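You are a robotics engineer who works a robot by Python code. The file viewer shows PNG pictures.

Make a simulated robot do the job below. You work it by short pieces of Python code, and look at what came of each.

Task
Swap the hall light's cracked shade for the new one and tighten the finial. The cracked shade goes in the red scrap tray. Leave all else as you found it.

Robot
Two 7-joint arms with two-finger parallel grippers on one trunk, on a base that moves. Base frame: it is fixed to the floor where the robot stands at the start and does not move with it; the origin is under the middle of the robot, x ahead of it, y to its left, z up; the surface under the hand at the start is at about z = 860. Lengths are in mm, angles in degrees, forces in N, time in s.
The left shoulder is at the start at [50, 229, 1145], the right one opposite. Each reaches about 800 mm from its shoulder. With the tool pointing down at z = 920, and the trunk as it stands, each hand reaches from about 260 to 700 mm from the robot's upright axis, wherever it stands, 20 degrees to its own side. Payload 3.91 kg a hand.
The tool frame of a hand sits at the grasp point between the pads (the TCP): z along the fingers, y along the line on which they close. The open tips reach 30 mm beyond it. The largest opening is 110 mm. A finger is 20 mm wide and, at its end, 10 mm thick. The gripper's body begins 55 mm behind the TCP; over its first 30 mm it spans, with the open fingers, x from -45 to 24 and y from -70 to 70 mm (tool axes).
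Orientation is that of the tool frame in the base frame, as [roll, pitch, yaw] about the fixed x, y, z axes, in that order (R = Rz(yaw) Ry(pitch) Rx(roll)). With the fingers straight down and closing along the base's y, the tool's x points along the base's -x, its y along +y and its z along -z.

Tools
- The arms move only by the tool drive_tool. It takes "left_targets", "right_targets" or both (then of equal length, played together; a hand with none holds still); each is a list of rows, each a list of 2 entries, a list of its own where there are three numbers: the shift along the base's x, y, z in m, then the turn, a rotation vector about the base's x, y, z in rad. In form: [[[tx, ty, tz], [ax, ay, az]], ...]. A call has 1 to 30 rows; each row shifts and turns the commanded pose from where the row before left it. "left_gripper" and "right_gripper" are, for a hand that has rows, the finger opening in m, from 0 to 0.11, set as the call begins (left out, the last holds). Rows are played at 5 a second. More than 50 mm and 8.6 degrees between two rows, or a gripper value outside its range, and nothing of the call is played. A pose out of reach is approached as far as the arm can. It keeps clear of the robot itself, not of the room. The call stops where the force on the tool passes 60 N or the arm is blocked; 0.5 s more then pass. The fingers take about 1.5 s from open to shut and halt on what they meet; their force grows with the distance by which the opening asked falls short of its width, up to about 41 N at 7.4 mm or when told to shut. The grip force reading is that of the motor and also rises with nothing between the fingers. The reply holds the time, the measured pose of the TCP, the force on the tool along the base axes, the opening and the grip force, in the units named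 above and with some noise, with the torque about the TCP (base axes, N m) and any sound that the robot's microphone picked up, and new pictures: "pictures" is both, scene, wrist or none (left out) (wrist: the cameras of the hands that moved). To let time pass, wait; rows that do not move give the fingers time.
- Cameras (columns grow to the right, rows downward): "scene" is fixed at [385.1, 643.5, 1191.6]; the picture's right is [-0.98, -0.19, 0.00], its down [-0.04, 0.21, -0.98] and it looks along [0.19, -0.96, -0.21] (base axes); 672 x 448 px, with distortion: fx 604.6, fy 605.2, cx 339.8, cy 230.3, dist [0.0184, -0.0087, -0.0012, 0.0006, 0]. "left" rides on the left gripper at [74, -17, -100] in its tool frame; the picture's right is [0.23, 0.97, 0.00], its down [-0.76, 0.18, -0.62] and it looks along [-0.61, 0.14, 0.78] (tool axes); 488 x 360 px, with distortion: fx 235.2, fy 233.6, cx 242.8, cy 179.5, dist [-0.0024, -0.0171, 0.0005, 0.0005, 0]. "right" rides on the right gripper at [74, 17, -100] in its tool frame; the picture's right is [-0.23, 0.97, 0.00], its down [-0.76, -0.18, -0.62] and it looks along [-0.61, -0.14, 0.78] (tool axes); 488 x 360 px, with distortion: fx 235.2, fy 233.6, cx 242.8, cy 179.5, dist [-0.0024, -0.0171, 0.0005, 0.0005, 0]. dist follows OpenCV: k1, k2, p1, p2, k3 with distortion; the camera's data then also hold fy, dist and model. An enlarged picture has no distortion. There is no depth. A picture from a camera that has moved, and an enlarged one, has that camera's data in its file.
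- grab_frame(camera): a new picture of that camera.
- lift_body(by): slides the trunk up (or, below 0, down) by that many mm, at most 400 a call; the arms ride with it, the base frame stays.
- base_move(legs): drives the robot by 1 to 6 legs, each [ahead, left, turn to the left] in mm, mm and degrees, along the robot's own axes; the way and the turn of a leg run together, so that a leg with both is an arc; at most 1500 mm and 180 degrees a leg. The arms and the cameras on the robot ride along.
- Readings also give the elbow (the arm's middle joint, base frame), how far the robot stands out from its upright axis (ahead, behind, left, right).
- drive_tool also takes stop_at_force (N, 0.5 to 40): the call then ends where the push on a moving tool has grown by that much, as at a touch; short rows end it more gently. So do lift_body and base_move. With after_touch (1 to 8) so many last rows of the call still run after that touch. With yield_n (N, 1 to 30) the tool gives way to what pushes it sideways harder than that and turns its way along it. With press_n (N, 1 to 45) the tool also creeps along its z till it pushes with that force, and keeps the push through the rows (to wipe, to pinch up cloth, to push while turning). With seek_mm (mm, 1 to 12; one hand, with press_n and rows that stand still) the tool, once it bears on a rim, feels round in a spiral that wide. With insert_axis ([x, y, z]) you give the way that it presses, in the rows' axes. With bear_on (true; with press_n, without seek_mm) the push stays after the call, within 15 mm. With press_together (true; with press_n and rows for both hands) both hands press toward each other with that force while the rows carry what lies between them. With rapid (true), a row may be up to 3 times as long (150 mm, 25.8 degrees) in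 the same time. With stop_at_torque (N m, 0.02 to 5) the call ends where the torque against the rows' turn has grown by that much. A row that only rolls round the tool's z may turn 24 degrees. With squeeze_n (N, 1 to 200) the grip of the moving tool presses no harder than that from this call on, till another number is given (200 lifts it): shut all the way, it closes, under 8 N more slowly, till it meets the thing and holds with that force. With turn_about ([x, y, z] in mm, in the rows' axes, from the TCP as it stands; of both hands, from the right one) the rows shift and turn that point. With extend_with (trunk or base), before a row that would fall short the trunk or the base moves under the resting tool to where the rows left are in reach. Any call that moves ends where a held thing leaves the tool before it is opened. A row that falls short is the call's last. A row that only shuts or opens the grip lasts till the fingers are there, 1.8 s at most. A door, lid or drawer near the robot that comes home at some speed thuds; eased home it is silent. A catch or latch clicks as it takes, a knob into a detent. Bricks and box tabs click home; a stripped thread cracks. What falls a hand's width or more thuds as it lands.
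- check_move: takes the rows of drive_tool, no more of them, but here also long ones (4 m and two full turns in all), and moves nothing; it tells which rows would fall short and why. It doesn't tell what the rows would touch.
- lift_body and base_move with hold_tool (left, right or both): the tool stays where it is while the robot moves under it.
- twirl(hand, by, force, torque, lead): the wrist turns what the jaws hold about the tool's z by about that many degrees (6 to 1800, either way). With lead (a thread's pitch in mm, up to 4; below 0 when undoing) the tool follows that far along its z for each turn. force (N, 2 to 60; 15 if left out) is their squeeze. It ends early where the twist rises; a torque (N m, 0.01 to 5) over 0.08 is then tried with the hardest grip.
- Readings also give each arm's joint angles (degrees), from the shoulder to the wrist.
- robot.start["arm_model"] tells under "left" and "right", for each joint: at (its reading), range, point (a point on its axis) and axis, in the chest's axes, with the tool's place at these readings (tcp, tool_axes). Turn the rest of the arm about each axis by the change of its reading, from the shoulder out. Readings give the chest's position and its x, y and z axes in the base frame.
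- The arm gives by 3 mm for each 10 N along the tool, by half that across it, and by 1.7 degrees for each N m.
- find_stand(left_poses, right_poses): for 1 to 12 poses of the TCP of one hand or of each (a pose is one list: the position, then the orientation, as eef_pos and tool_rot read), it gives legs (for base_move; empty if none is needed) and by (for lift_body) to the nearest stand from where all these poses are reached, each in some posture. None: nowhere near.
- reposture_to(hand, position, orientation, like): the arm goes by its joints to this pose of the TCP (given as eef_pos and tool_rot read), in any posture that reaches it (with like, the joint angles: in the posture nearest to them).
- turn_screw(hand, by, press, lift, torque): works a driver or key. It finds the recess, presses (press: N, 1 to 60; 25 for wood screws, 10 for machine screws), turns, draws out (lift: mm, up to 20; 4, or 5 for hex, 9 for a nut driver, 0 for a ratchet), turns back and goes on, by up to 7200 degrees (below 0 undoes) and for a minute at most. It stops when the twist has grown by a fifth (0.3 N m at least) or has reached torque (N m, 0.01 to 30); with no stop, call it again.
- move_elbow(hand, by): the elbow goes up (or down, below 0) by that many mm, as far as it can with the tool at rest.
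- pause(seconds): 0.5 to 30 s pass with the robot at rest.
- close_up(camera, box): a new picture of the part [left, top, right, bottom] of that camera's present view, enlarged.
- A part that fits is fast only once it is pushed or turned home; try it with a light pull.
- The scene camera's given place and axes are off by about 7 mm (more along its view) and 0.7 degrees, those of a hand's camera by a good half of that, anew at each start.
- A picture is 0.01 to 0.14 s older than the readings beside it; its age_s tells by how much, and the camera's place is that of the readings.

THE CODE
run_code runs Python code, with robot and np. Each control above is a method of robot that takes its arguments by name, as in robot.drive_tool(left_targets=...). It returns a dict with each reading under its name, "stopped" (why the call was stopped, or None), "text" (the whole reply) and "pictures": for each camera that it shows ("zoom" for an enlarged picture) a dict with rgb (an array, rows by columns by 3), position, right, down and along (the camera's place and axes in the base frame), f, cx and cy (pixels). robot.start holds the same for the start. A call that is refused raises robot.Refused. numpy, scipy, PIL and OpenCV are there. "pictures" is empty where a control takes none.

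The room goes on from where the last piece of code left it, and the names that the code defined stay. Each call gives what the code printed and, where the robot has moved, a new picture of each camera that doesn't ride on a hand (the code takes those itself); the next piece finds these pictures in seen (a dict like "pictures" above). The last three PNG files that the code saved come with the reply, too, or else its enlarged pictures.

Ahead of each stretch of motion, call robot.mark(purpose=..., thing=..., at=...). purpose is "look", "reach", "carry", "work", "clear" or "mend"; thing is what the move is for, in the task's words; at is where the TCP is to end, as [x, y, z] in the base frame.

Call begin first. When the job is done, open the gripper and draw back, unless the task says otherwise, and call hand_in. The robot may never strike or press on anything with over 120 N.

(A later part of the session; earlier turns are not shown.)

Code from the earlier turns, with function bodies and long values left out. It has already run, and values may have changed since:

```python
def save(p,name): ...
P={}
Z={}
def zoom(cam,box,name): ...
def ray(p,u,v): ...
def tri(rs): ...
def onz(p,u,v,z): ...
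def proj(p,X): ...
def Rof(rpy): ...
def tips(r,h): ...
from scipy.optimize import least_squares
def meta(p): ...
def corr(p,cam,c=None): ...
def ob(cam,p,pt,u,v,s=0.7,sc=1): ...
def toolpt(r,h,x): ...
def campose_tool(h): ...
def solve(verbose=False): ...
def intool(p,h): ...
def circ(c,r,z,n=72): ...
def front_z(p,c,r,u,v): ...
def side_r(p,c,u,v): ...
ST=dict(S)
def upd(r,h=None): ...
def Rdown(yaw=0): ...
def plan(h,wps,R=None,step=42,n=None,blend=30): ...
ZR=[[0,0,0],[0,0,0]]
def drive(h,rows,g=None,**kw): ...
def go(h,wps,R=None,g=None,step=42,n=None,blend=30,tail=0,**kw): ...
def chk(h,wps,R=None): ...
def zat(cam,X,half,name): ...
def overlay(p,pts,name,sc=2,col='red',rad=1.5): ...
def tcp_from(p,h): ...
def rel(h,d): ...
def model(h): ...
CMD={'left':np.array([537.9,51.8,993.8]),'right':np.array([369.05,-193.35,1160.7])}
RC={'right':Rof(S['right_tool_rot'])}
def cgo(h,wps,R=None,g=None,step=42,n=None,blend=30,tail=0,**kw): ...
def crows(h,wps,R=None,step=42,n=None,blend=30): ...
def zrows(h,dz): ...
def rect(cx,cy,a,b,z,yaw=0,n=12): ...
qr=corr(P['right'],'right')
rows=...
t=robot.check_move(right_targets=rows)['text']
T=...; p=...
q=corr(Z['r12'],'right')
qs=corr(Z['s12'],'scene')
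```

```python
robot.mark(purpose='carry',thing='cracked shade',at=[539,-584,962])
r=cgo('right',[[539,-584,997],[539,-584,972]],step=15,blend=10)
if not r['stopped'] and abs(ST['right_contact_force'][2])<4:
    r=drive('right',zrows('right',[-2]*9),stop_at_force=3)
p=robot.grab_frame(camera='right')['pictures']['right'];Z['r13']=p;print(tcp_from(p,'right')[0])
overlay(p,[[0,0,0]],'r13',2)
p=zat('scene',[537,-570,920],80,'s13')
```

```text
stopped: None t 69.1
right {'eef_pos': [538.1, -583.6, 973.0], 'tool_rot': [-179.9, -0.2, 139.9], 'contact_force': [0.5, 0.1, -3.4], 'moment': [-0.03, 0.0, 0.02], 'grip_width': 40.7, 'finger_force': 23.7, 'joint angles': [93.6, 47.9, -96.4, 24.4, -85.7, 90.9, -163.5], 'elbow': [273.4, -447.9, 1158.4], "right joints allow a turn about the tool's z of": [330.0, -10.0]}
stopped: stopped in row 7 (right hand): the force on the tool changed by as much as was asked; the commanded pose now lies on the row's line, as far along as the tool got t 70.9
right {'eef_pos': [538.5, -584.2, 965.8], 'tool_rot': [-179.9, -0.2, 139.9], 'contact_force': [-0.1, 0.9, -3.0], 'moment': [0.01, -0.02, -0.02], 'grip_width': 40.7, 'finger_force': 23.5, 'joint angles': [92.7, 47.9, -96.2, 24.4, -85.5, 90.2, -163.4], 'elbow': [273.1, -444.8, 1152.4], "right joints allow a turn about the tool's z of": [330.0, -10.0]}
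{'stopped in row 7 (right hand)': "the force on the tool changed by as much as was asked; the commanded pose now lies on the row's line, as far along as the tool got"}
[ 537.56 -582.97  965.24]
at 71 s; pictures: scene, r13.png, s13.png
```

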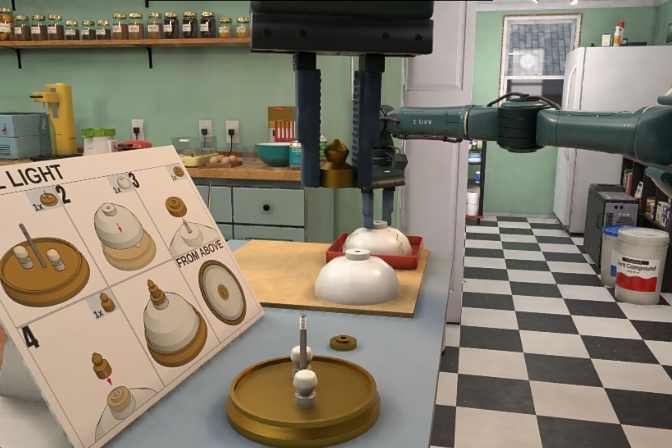

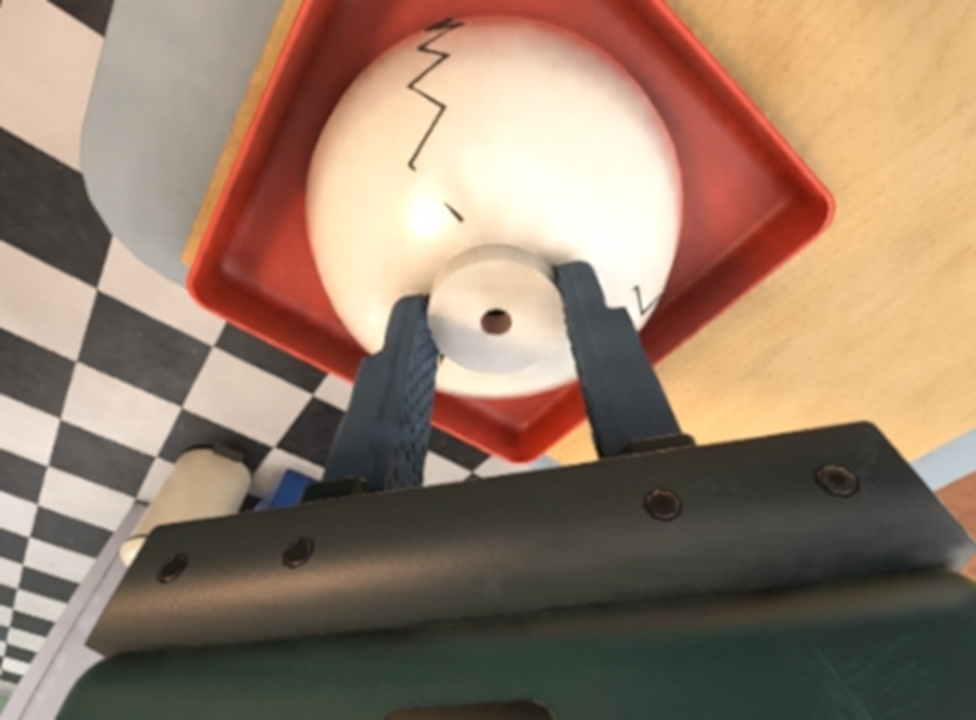

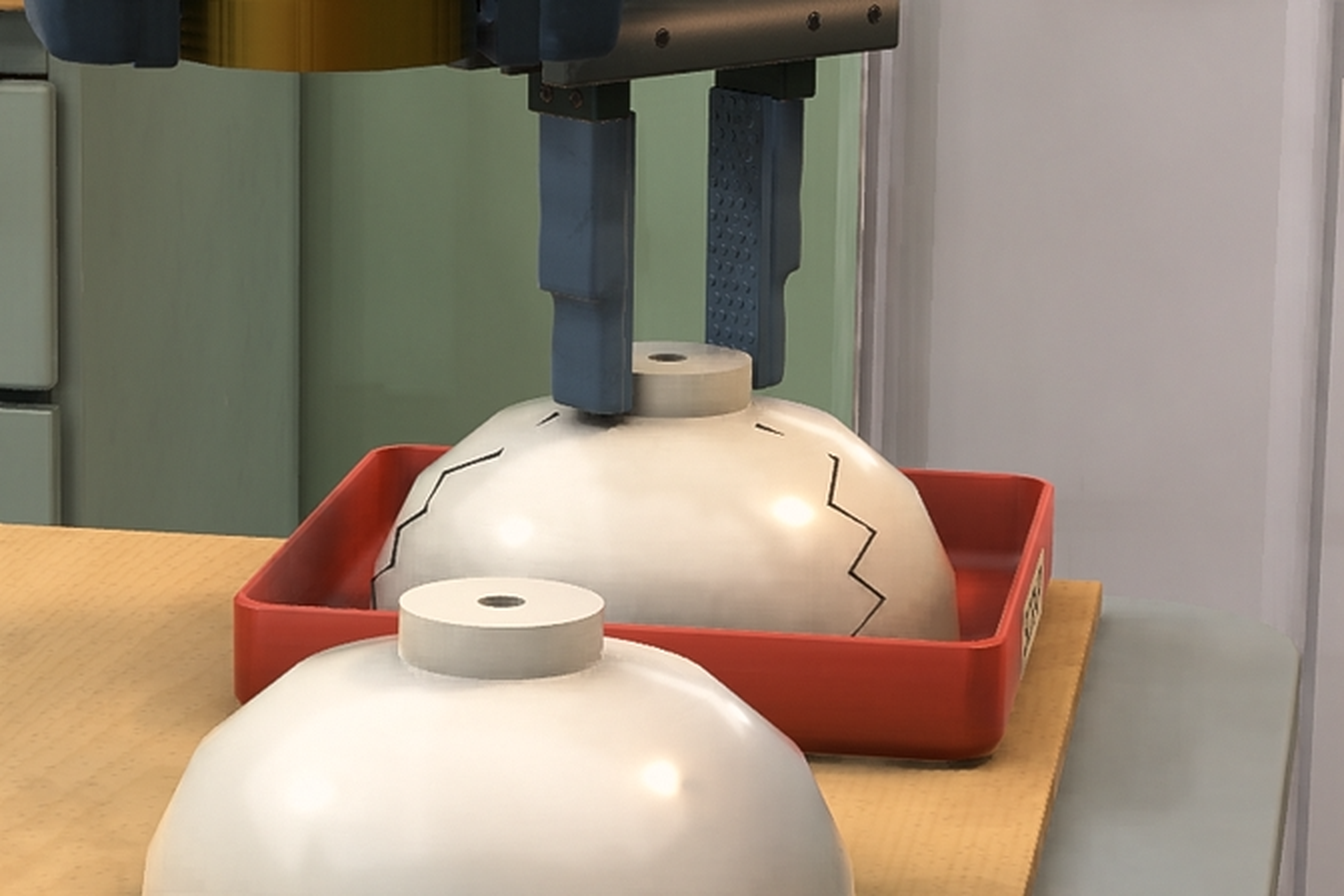

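```python
def ony(p,u,v,y):
    o,d=ray(p,(u+.5)/2-.5,(v+.5)/2-.5); return o+d*(y-o[1])/d[1]
qs=corr(Z['s13'],'scene');print('old top',ony(qs,667,357,-584),'new top',ony(qs,501,601,-342),ony(qs,501,601,-350),'tray bottom',ony(qs,900,757,-492),'rim',ony(qs,900,645,-492))
qs=corr(Z['s12'],'scene');print('old top',ony(qs,676,207,-570),front_z(qs,np.array([536,-570.]),75,336,282))
r=upd(robot.pause(seconds=0.5),'right')
```

```text
old top [ 540.01 -584.    940.42] new top [ 542.11 -342.    938.13] [ 543.4  -350.    936.04] tray bottom [ 471.38 -492.    866.67] rim [ 472.2  -492.    893.71]
old top [ 536.76 -570.    981.11] 909.1736882153707
stopped: None t 71.4
right {'eef_pos': [538.6, -584.2, 965.8], 'tool_rot': [-179.9, -0.2, 139.9], 'contact_force': [-0.5, -0.8, -2.0], 'mean force': [0.0, 0.02, -2.08], 'moment': [0.03, -0.02, 0.01], 'grip_width': 40.7, 'finger_force': 23.9, 'joint angles': [92.7, 47.8, -96.2, 24.4, -85.5, 90.2, -163.4], 'elbow': [274.3, -445.1, 1153.1]}
at 71 s; pictures: scene
```

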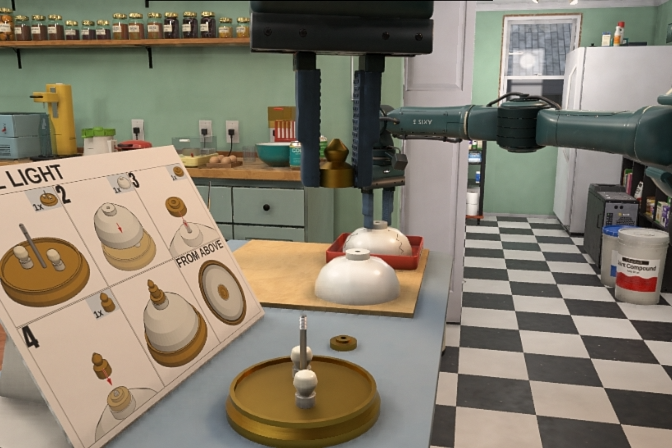

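```python
CMD['right']=np.array([538.6,-584.2,965.6]);RC['right']=Rof(ST['right_tool_rot'])
r=drive('right',zrows('right',[-1]))
robot.mark(purpose='clear',thing='cracked shade',at=[539,-584,965])
r=drive('right',[ZR],g=60)
robot.mark(purpose='reach',thing='new shade',at=[541,-344,962])
rows=crows('right',[[538.6,-584.2,1015],[541,-344,1015],[541,-344,988]],Rdown(0),blend=24)
t=robot.check_move(right_targets=rows+[[[0,0,-.028],[0,0,0]]])['text'];print(t)
if t.startswith('every'):
    r=drive('right',rows)
    p=zat('right',[541,-344,940],100,'r14');print(tcp_from(p,'right')[0])
    p=zat('scene',[541,-344,945],60,'s14')
```

```text
stopped: None t 71.7
right {'eef_pos': [538.7, -584.2, 965.7], 'tool_rot': [-180.0, -0.2, 139.9], 'contact_force': [-0.3, 0.7, -0.6], 'moment': [-0.06, 0.09, -0.01], 'grip_width': 40.7, 'finger_force': 23.4, 'joint angles': [92.7, 47.8, -96.1, 24.3, -85.5, 90.1, -163.6], 'elbow': [274.3, -445.1, 1153.1], "right joints allow a turn about the tool's z of": [330.0, -10.0]}
stopped: None t 72.5
right {'eef_pos': [539.6, -582.5, 964.3], 'tool_rot': [-180.0, -0.2, 139.9], 'contact_force': [-0.3, 0.2, -0.1], 'mean force': [-0.05, 0.26, -0.09], 'moment': [0.02, 0.03, -0.02], 'grip_width': 59.7, 'finger_force': 0.1, 'joint angles': [92.6, 47.7, -96.1, 24.1, -85.4, 90.0, -163.6], 'elbow': [274.3, -445.1, 1153.1], "right joints allow a turn about the tool's z of": [330.0, -10.0]}
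every row is in reach
stopped: None t 75.0
right {'eef_pos': [541.5, -342.8, 987.9], 'tool_rot': [-179.9, 0.2, -179.8], 'contact_force': [0.5, -0.1, 0.0], 'moment': [-0.01, -0.01, 0.0], 'grip_width': 59.7, 'finger_force': 0.1, 'joint angles': [97.4, 50.2, -95.8, 76.2, -85.7, 91.0, -154.4], 'elbow': [264.4, -454.6, 1171.2], "right joints allow a turn about the tool's z of": [320.0, -10.0]}
[ 540.46 -343.45  987.45]
at 75 s; pictures: scene, r14.png, s14.png
```

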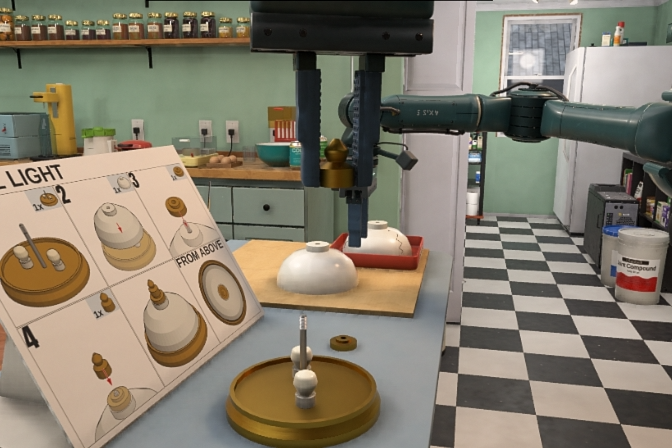

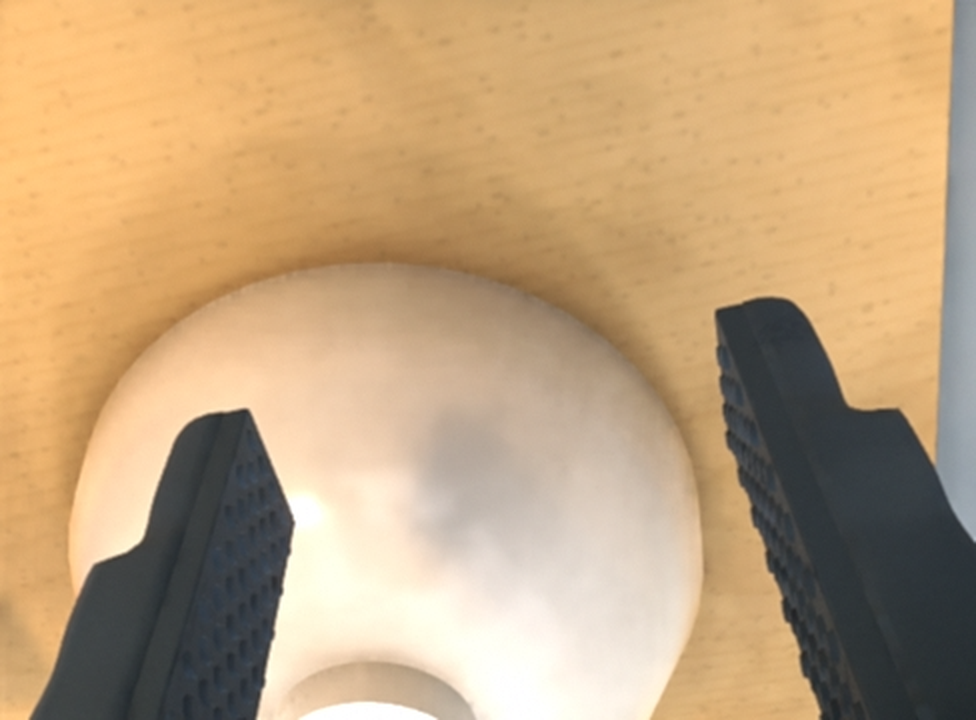

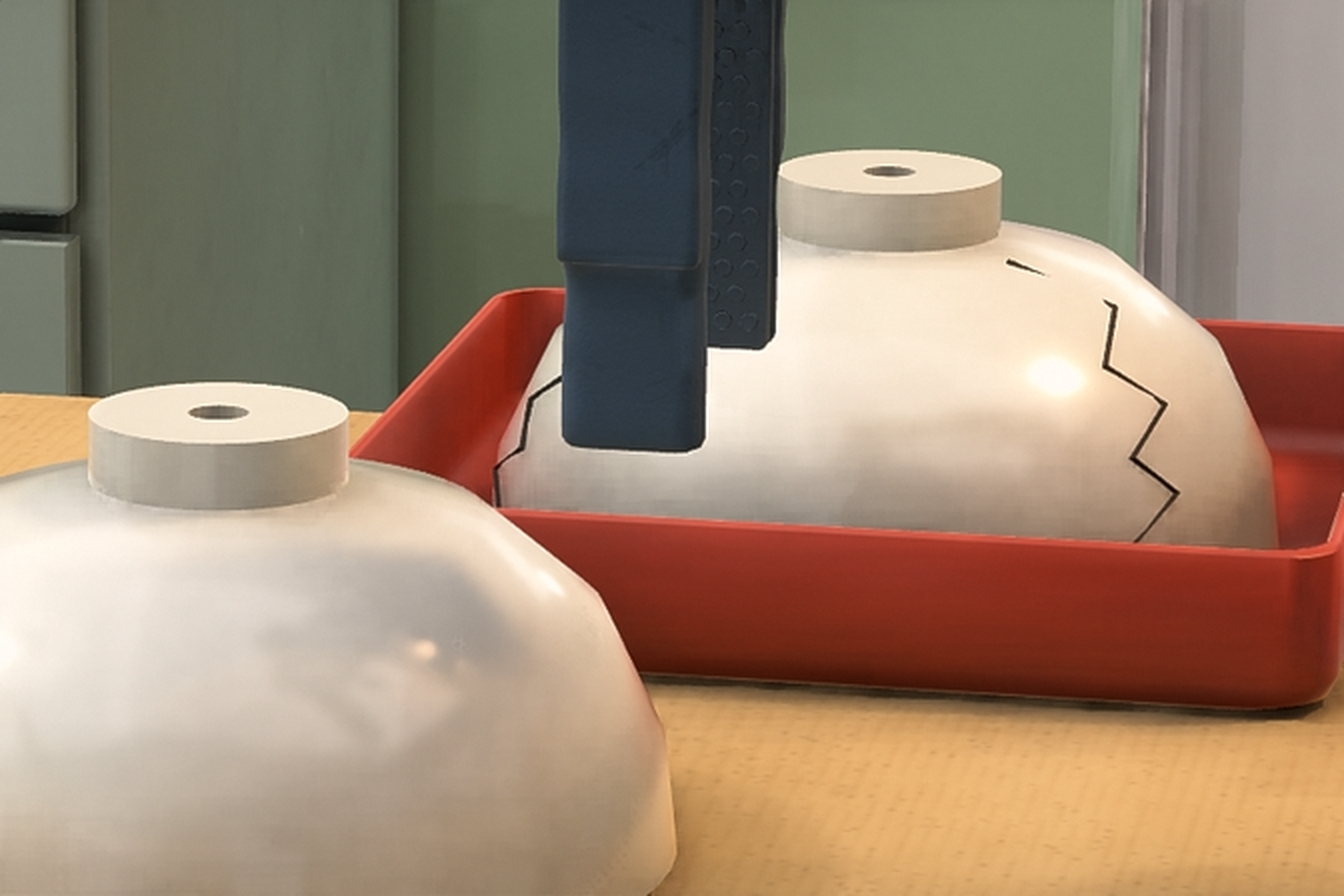

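```python
print(r['text'])
qs=corr(Z['s14'],'scene');X=onz(qs,109,205.7,938.1);print(X)
p=zat('right',X,70,'r15')
overlay(Z['r15_full'],[[0,0,0]],'r15f',2)
p=zat('scene',X-[0,0,20],80,'s15')
```

```text
clock: 75.0
left_eef_pos: [459.0, 258.1, 1169.9]
left_tool_rot: [179.3, 0.7, 110.4]
left_contact_force: [-0.3, 0.3, -1.2]
left_moment: [0.0, 0.01, -0.01]
left_grip_width: 23.9
left_finger_force: 24.5
left_joint angles: [128.7, 46.9, -105.8, 89.8, -64.3, 102.3, 152.6]
left_elbow: [230.7, 440.0, 1281.8]
right_eef_pos: [541.5, -342.8, 987.9]
right_tool_rot: [-179.9, 0.2, -179.8]
right_contact_force: [0.5, -0.1, 0.0]
right_moment: [-0.01, -0.01, 0.0]
right_grip_width: 59.7
right_finger_force: 0.1
right_joint angles: [97.4, 50.2, -95.8, 76.2, -85.7, 91.0, -154.4]
right_elbow: [264.4, -454.6, 1171.2]
right joints allow a turn about the tool's z of: [320.0, -10.0]
trunk travel left (down, up): [-366.0, 137.0]
robot x, y, heading: [0.1, 2.1, -0.2]
stands out: [587.0, 295.0, 511.0, 516.0]
chest position: [0.0, 0.8, 1145.9]
chest axes: [[1.0, 0.0, 0.0], [0.0, 1.0, 0.0], [0.0, 0.0, 1.0]]
[ 621.88 -379.78  938.1 ]
at 75 s; pictures: r15.png, r15f.png, s15.png
```

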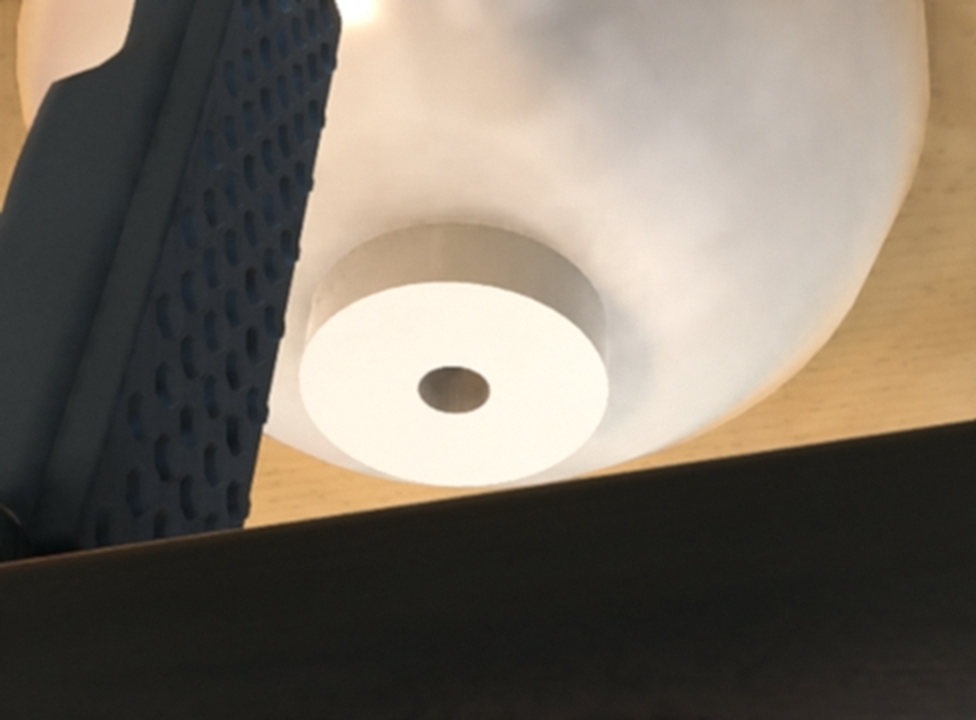

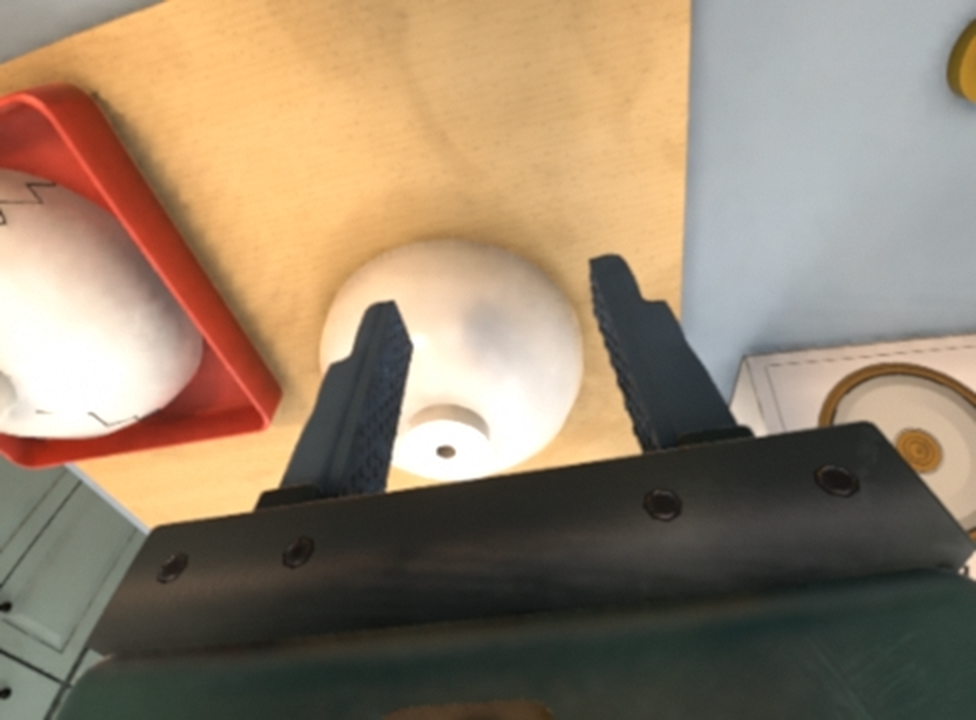

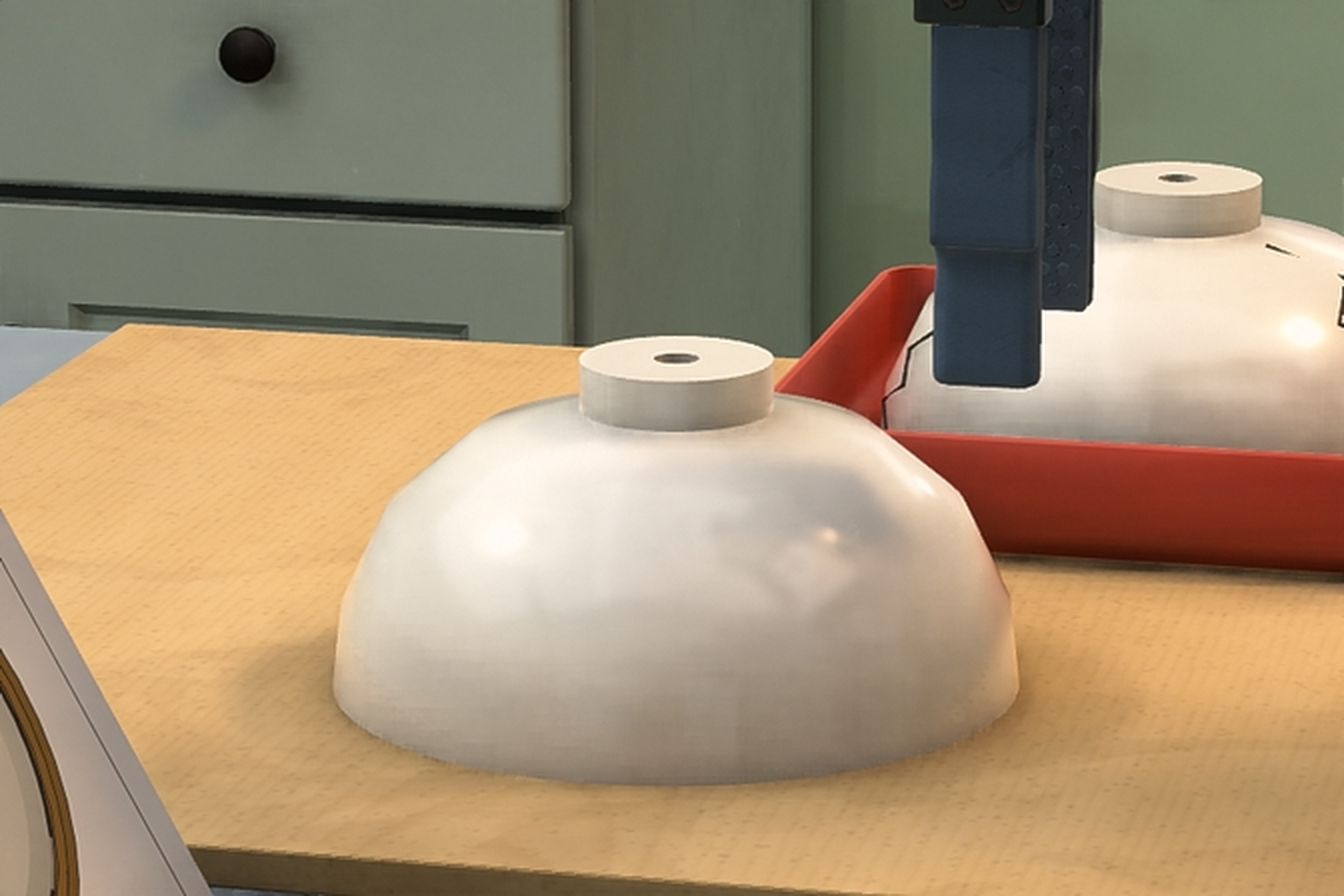

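```python
from scipy.ndimage import map_coordinates, gaussian_filter
def tq(name,h='right'): return corr(intool(Z[name],h),h)
def h2(u,v): return ((u+.5)/2-.5,(v+.5)/2-.5)
def fitc(q,pts,r=None,z=None,x0=(0,0,20)):
    def res(x):
        zz=x[2] if z is None else z; rr=r if r is not None else x[2]
        return [np.linalg.norm(onz(q,*h2(u,v),zz)[:2]-x[:2])-rr for u,v in pts]
    s=least_squares(res,x0);return s.x,np.round(s.fun,2)
def edgefit(name,q,c0,r,win=4,ang=None,fixz=False,it=3):
    im=gaussian_filter(Z[name]['rgb'].astype(float),(1,1,0));x=np.array(c0,float);rr=r
    A=np.radians(np.arange(0,360,4) if ang is None else ang)
    for k in range(it):
        C=np.c_[x[0]+rr*np.cos(A),x[1]+rr*np.sin(A),np.full(len(A),x[2])];uv=proj(q,C);n=uv-proj(q,x);n/=np.linalg.norm(n,axis=1)[:,None]
        t=np.arange(-win,win+.01,.1);G=uv[:,None]+n[:,None]*t[None,:,None]
        V=np.stack([map_coordinates(im[...,c_],[G[...,1],G[...,0]],order=3) for c_ in range(3)],-1)
        g=np.linalg.norm(np.gradient(V,axis=1),axis=2);j=g.argmax(1);ok=(j>2)&(j<len(t)-3)&(g.max(1)>.15)
        E=G[np.arange(len(A)),j][ok];D=np.array([ray(q,*e)[1] for e in E]);o=q['position']
        def res(y):
            zz=x[2] if fixz else y[2];r2=y[2] if fixz else r
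            return np.linalg.norm((o+D*((zz-o[2])/D[:,2])[:,None])[:,:2]-y[:2],axis=1)-r2
        s=least_squares(res,[x[0],x[1],rr if fixz else x[2]],loss='cauchy',f_scale=.1)
        x[:2]=s.x[:2]
        if fixz: rr=s.x[2]
        else: x[2]=s.x[2]
    return x,round(rr,2),int(ok.sum()),round(np.median(np.abs(s.fun)),3)
q=tq('r11');print('old in tool',edgefit('r11',q,onz(q,*h2(494,351),21),21), 'rod',onz(q,*h2(495,429),5.5))
q=tq('r15');X0=onz(q,*h2(453.5,389),47);print(X0,edgefit('r15',q,X0,21))
print(tri([ray(corr(Z['r15'],'right'),*h2(453.5,389)),ray(corr(Z['s14'],'scene'),*h2(218.5,412))]))
print('finger by scene',ony(corr(Z['s14'],'scene'),768,350,-373))
```

```text
old in tool (array([-1.75, -0.17, 23.16]), 21, 85, np.float64(0.079)) rod [-0.4  -0.01  5.5 ]
[-82.41 -40.95  47.  ] (array([-86.33, -42.26,  50.4 ]), 21, 85, np.float64(0.054))
(array([ 624.19, -385.19,  937.95]), [array([-1.1,  0.1, -1.2]), array([ 1.1, -0.1,  1.2])])
finger by scene [ 531.52 -373.    954.61]
at 75 s; pictures: none, as the robot has not moved
```

```python
tg=CMD['right']+[83.6,-41.6,-26.8];print(tg)
robot.mark(purpose='reach',thing='new shade',at=[float(x) for x in tg])
rows=crows('right',[tg+[0,0,29],tg],blend=16,step=30)
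t=robot.check_move(right_targets=rows)['text'];print(t,len(rows))
if t.startswith('every'):
    r=drive('right',rows)
    p=zat('right',tg-[0,0,21],100,'r16');print(tcp_from(p,'right')[0])
    p=zat('scene',tg-[0,0,21],60,'s16')
    q=tq('r16');print(edgefit('r16',q,[-1.75,-.17,23.16],21,win=8))
```

```text
[ 624.6 -385.6  961.2]
right hand would fall short: row 4, 5 (row 4: joint 7 at its end (1 is at the shoulder); short by 9.0 mm and 0.0 degrees; another posture of the arm reaches the last pose; with extend_with the robot looks for a place from which the rows are in reach) 6
at 75 s; pictures: scene
```

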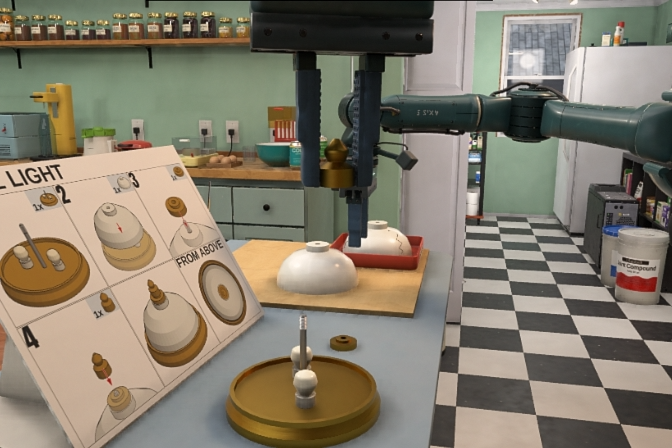

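```python
CMD['right']=np.array([541,-344,988.]);tg=tg+[0.2,0.7,0]
rows=crows('right',[tg+[0,0,29],tg],Rdown(-25),blend=16,step=30)
t=robot.check_move(right_targets=rows)['text'];print(t,len(rows))
if t.startswith('every'):
    r=drive('right',rows)
    p=zat('right',tg-[0,0,21],100,'r16');print(tcp_from(p,'right')[0])
    p=zat('scene',tg-[0,0,21],60,'s16')
    q=tq('r16');print(edgefit('r16',q,[-1.75,-.17,23.16],21,win=8))
```

```text
every row is in reach 6
stopped: None t 76.9
right {'eef_pos': [623.9, -383.4, 960.8], 'tool_rot': [180.0, 0.1, 155.1], 'contact_force': [-0.1, -0.4, -0.6], 'moment': [0.01, 0.03, 0.0], 'grip_width': 59.7, 'finger_force': 0.0, 'joint angles': [92.1, 31.7, -95.3, 33.9, -85.5, 89.1, -153.0], 'elbow': [323.7, -378.0, 1156.1], "right joints allow a turn about the tool's z of": [320.0, -20.0]}
[ 624.19 -383.49  958.83]
(array([-3.22, -0.89, 22.59]), 21, 89, np.float64(0.044))
at 77 s; pictures: scene, r16.png, s16.png
```

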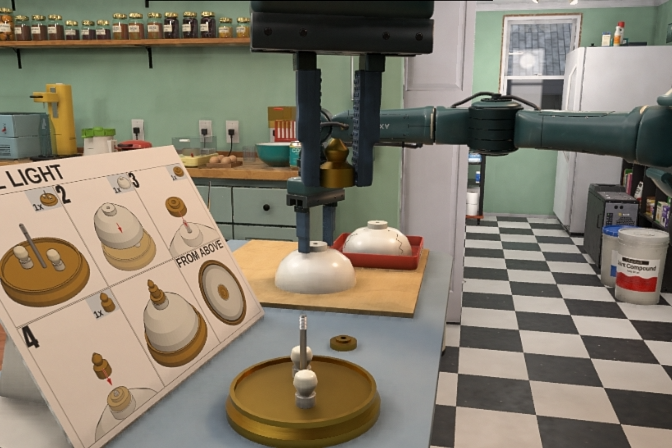

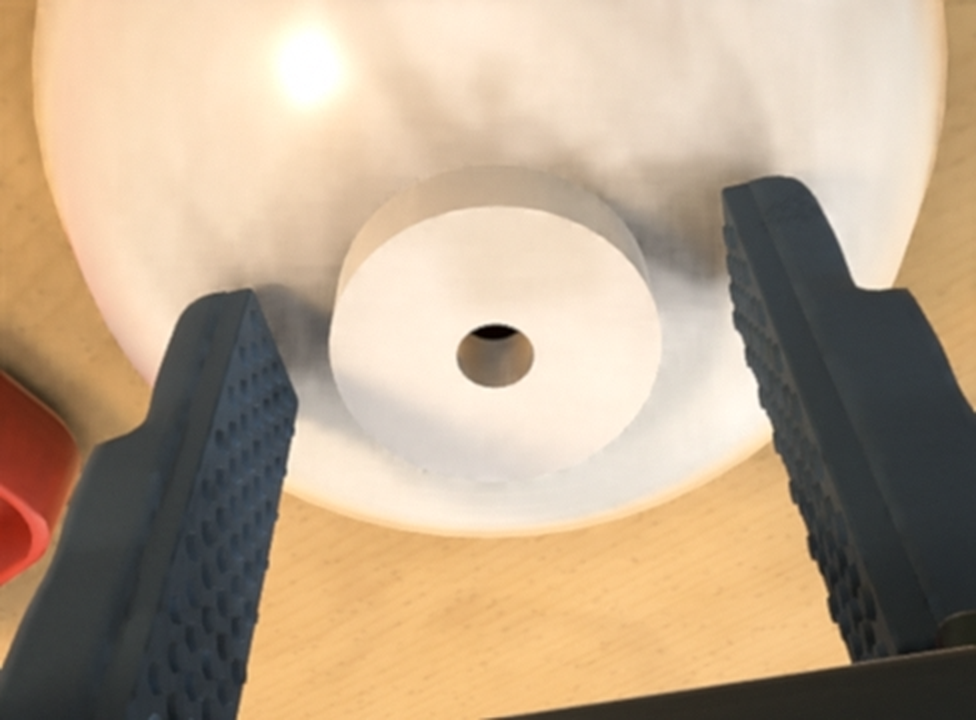

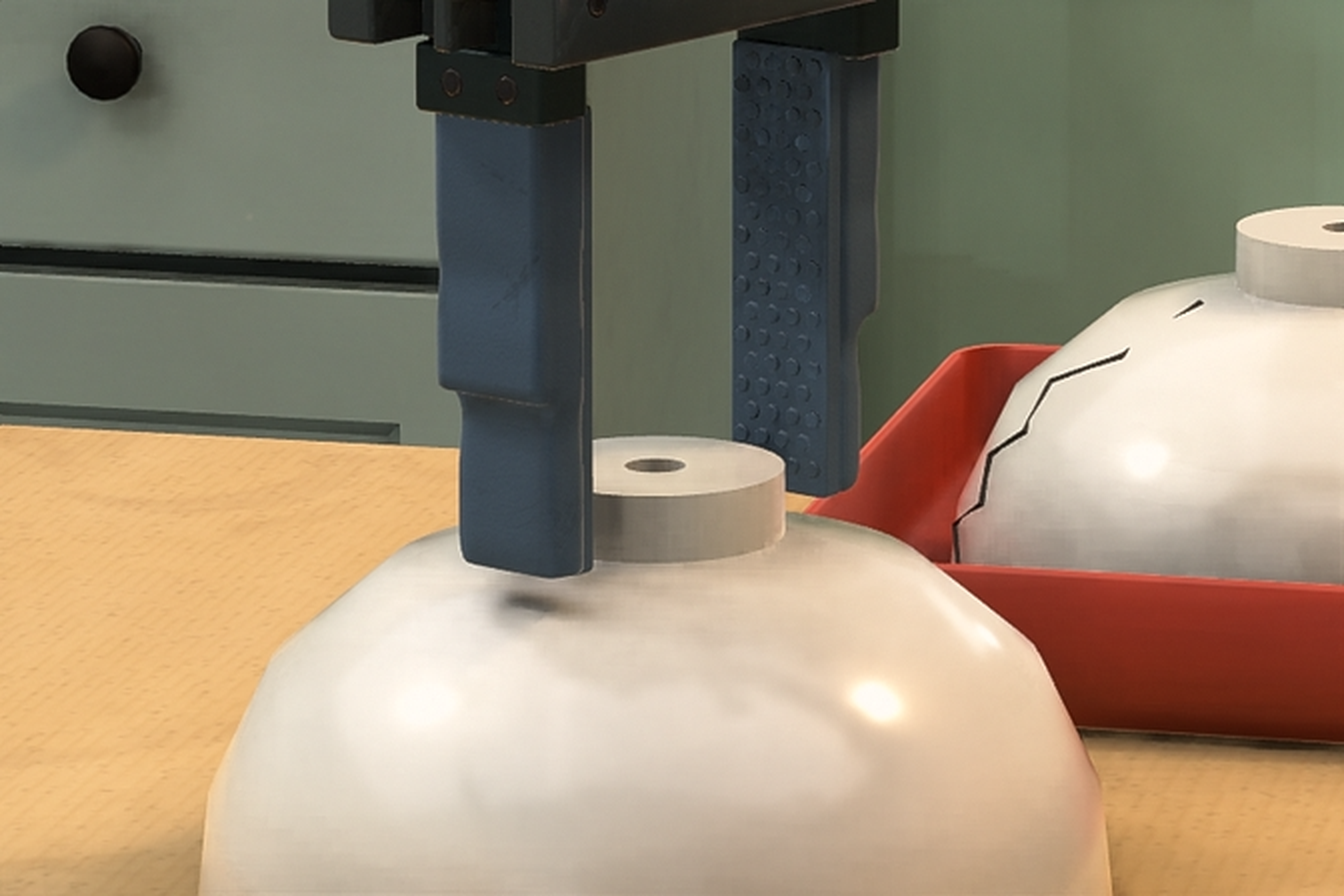

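```python
r=cgo('right',[CMD['right']+[1.3,-1.4,0]],g=0,squeeze_n=25,n=1,tail=6)
p=zat('right',tg-[0,0,21],100,'r17');print(tcp_from(p,'right')[0])
q=tq('r17');print(edgefit('r17',q,[-1.75,-.17,23.16],21,win=6))
```

```text
stopped: None t 78.4
right {'eef_pos': [627.0, -385.7, 960.8], 'tool_rot': [179.9, 0.1, 155.2], 'contact_force': [0.8, 0.6, -0.8], 'mean force': [0.15, 0.17, 0.05], 'moment': [0.02, -0.02, 0.01], 'grip_width': 41.1, 'finger_force': 23.2, 'joint angles': [92.0, 31.1, -95.2, 32.4, -85.5, 89.2, -154.0], 'elbow': [326.1, -373.9, 1151.0], "right joints allow a turn about the tool's z of": [320.0, -10.0]}
[ 625.42 -385.08  959.59]
(array([-1.26, -0.14, 22.87]), 21, 87, np.float64(0.053))
at 78 s; pictures: scene, r17.png
```

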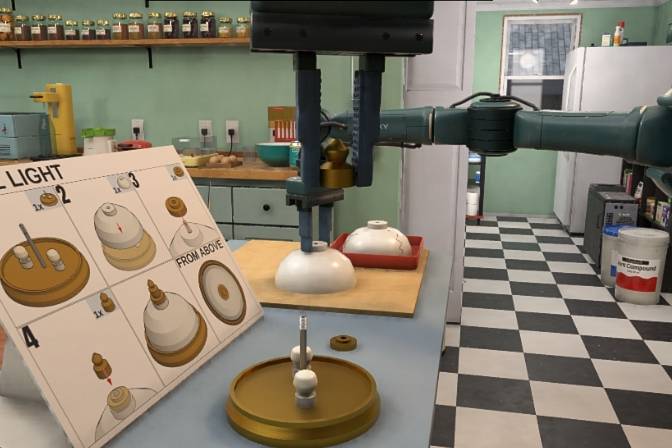

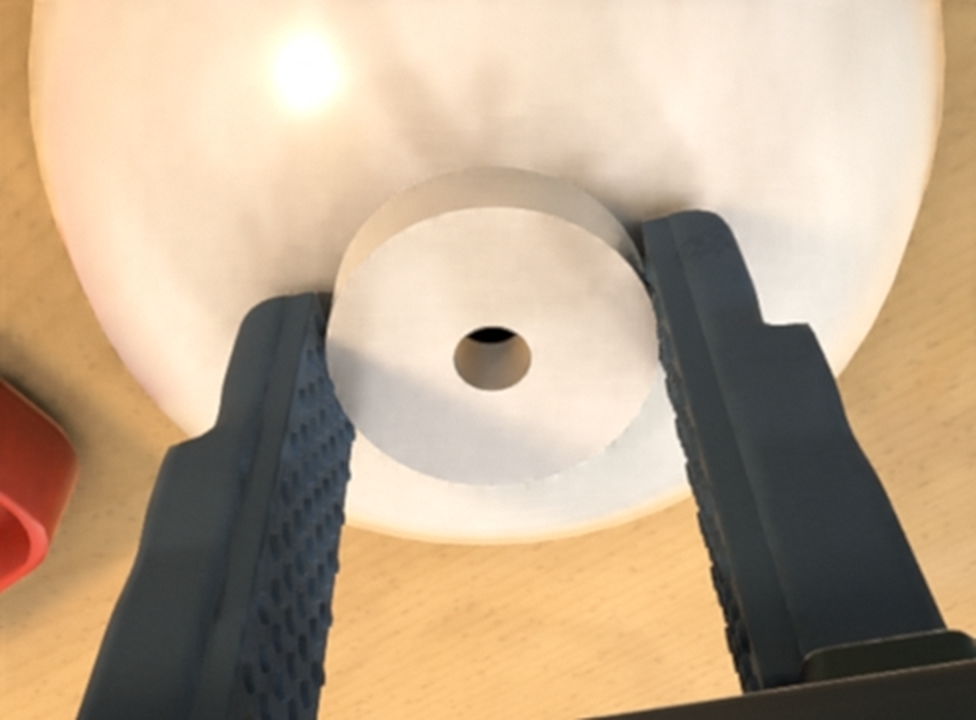

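```python
CMD['right']=np.array([625.8,-385.1,960.2])
robot.mark(purpose='carry',thing='new shade',at=[537,52,971])
rows=zrows('right',[5])+crows('right',[[625.8,-385.1,1010],[545,-230,1090],[537.2,51.6,1100],[537.2,51.6,1072]],Rdown(0),blend=50,step=44)
t=robot.check_move(right_targets=rows)['text'];print(t,len(rows))
if t.startswith('every'):
    r=drive('right',rows)
    p=zat('right',CMD['right']-[0,0,21],100,'r18');print(tcp_from(p,'right')[0])
    q=tq('r18');print(edgefit('r18',q,[-1.26,-.17,23.],21,win=6))
    p=zat('scene',[538,51,1010],100,'s18')
```

```text
every row is in reach 16
stopped: None t 82.0
right {'eef_pos': [538.8, 51.7, 1071.8], 'tool_rot': [-179.9, 0.0, 179.9], 'contact_force': [-0.1, -0.1, -1.8], 'moment': [0.0, -0.01, -0.01], 'grip_width': 41.1, 'finger_force': 23.3, 'joint angles': [103.1, -6.3, -89.4, 46.7, -79.8, 98.4, -126.1], 'elbow': [347.8, -177.2, 1218.3], "right joints allow a turn about the tool's z of": [300.0, -40.0]}
[ 538.58   50.44 1070.8 ]
(array([-1.25, -0.15, 22.78]), 21, 84, np.float64(0.054))
at 82 s; pictures: scene, r18.png, s18.png
```

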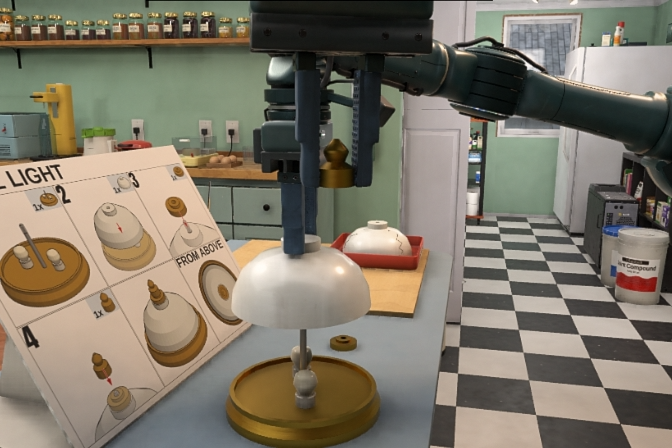

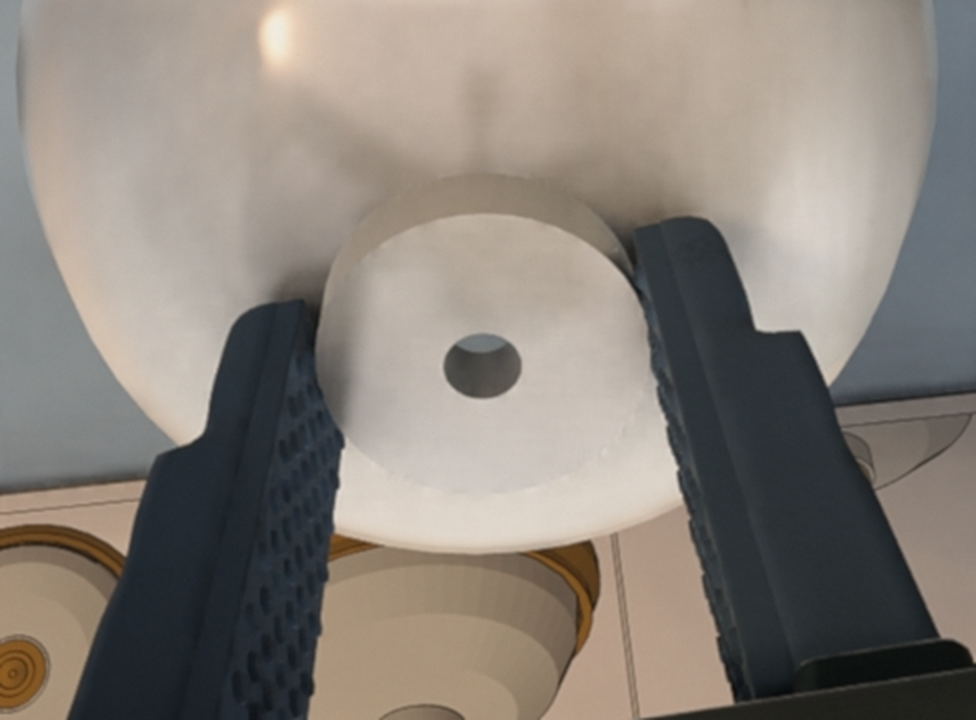

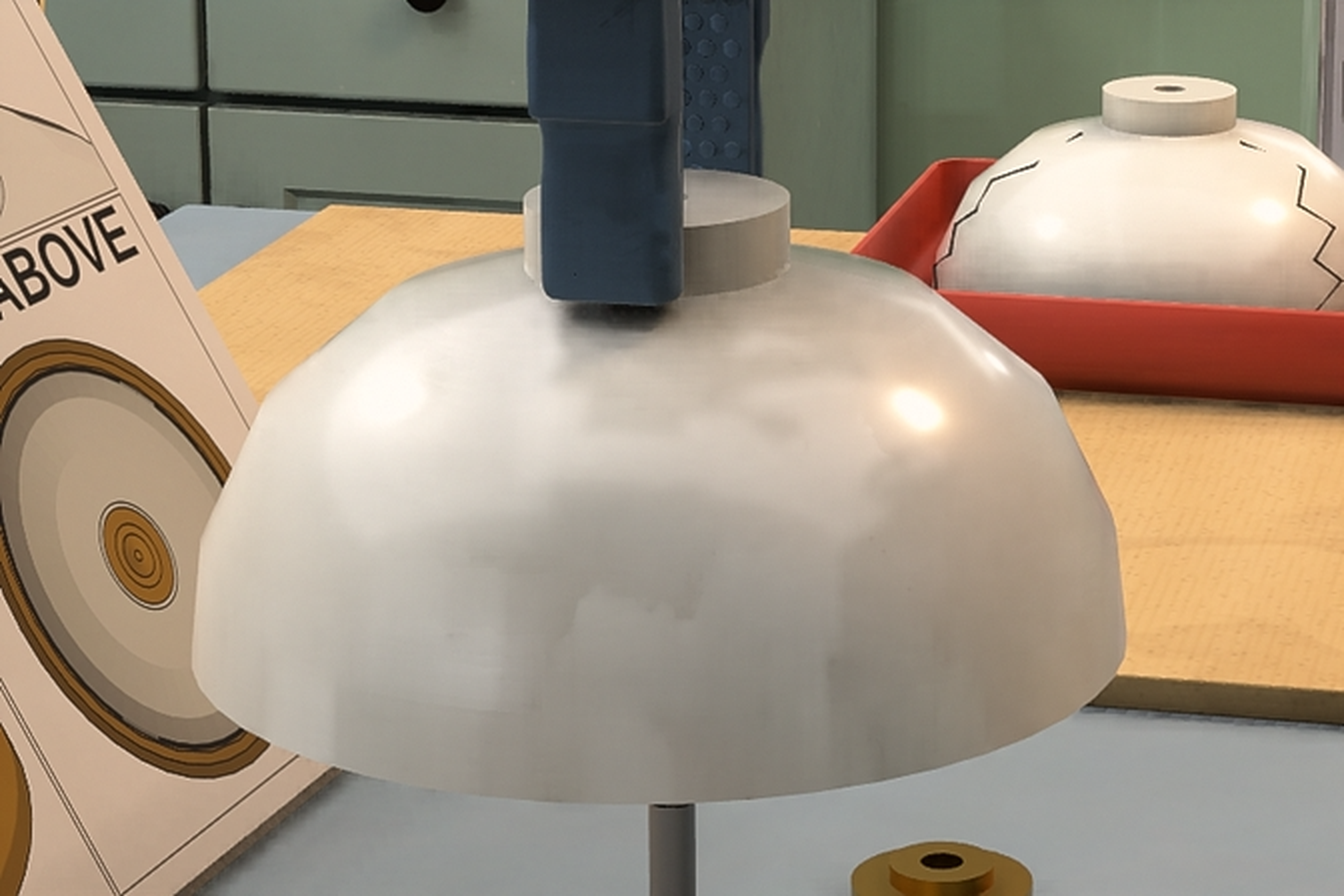

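```python
RODC=np.array([537.8,51.6,966.])
def lat(name,l,r_):
    q=corr(Z[name],'scene');a=side_r(q,RODC,*h2(*l));b=side_r(q,RODC,*h2(*r_));return round((a+b)/2,2),round((b-a)/2,2)
print('neck',lat('s18',(524,225),(790.5,230)),'rim',lat('s18',(192,660),(1126,645)),'rod',lat('s18',(648.5,850),(695.5,850)),'rod top',lat('s8',(172,250),(253,250)),'old neck',lat('s5',(455,750),(888,750)))
dx=lat('s18',(524,225),(790.5,230))[0]-lat('s8',(172,250),(253,250))[0]
print(dx)
r=cgo('right',[CMD['right']+[dx*0.97,0.3*dx+0.6,-63]],step=28)
p=zat('scene',[538,51,985],60,'s19')
p=robot.grab_frame(camera='right')['pictures']['right'];Z['r19']=p;print(tcp_from(p,'right')[0]);overlay(p,[[0,0,0]],'r19',2)
```

```text
neck (np.float64(-1.65), np.float64(21.05)) rim (np.float64(-1.34), np.float64(75.07)) rod (np.float64(-0.01), np.float64(3.85)) rod top (np.float64(0.06), np.float64(3.93)) old neck (np.float64(-0.01), np.float64(21.16))
-1.71
stopped: None t 83.1
right {'eef_pos': [537.0, 50.9, 1008.7], 'tool_rot': [-179.9, 0.0, 179.9], 'contact_force': [0.0, 0.4, -1.9], 'moment': [0.0, -0.01, -0.01], 'grip_width': 41.1, 'finger_force': 22.8, 'joint angles': [97.2, -3.9, -92.1, 52.6, -82.7, 92.4, -123.3], 'elbow': [354.2, -188.8, 1183.8], "right joints allow a turn about the tool's z of": [300.0, -40.0]}
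[ 538.05   50.49 1007.86]
at 83 s; pictures: scene, s19.png, r19.png
```

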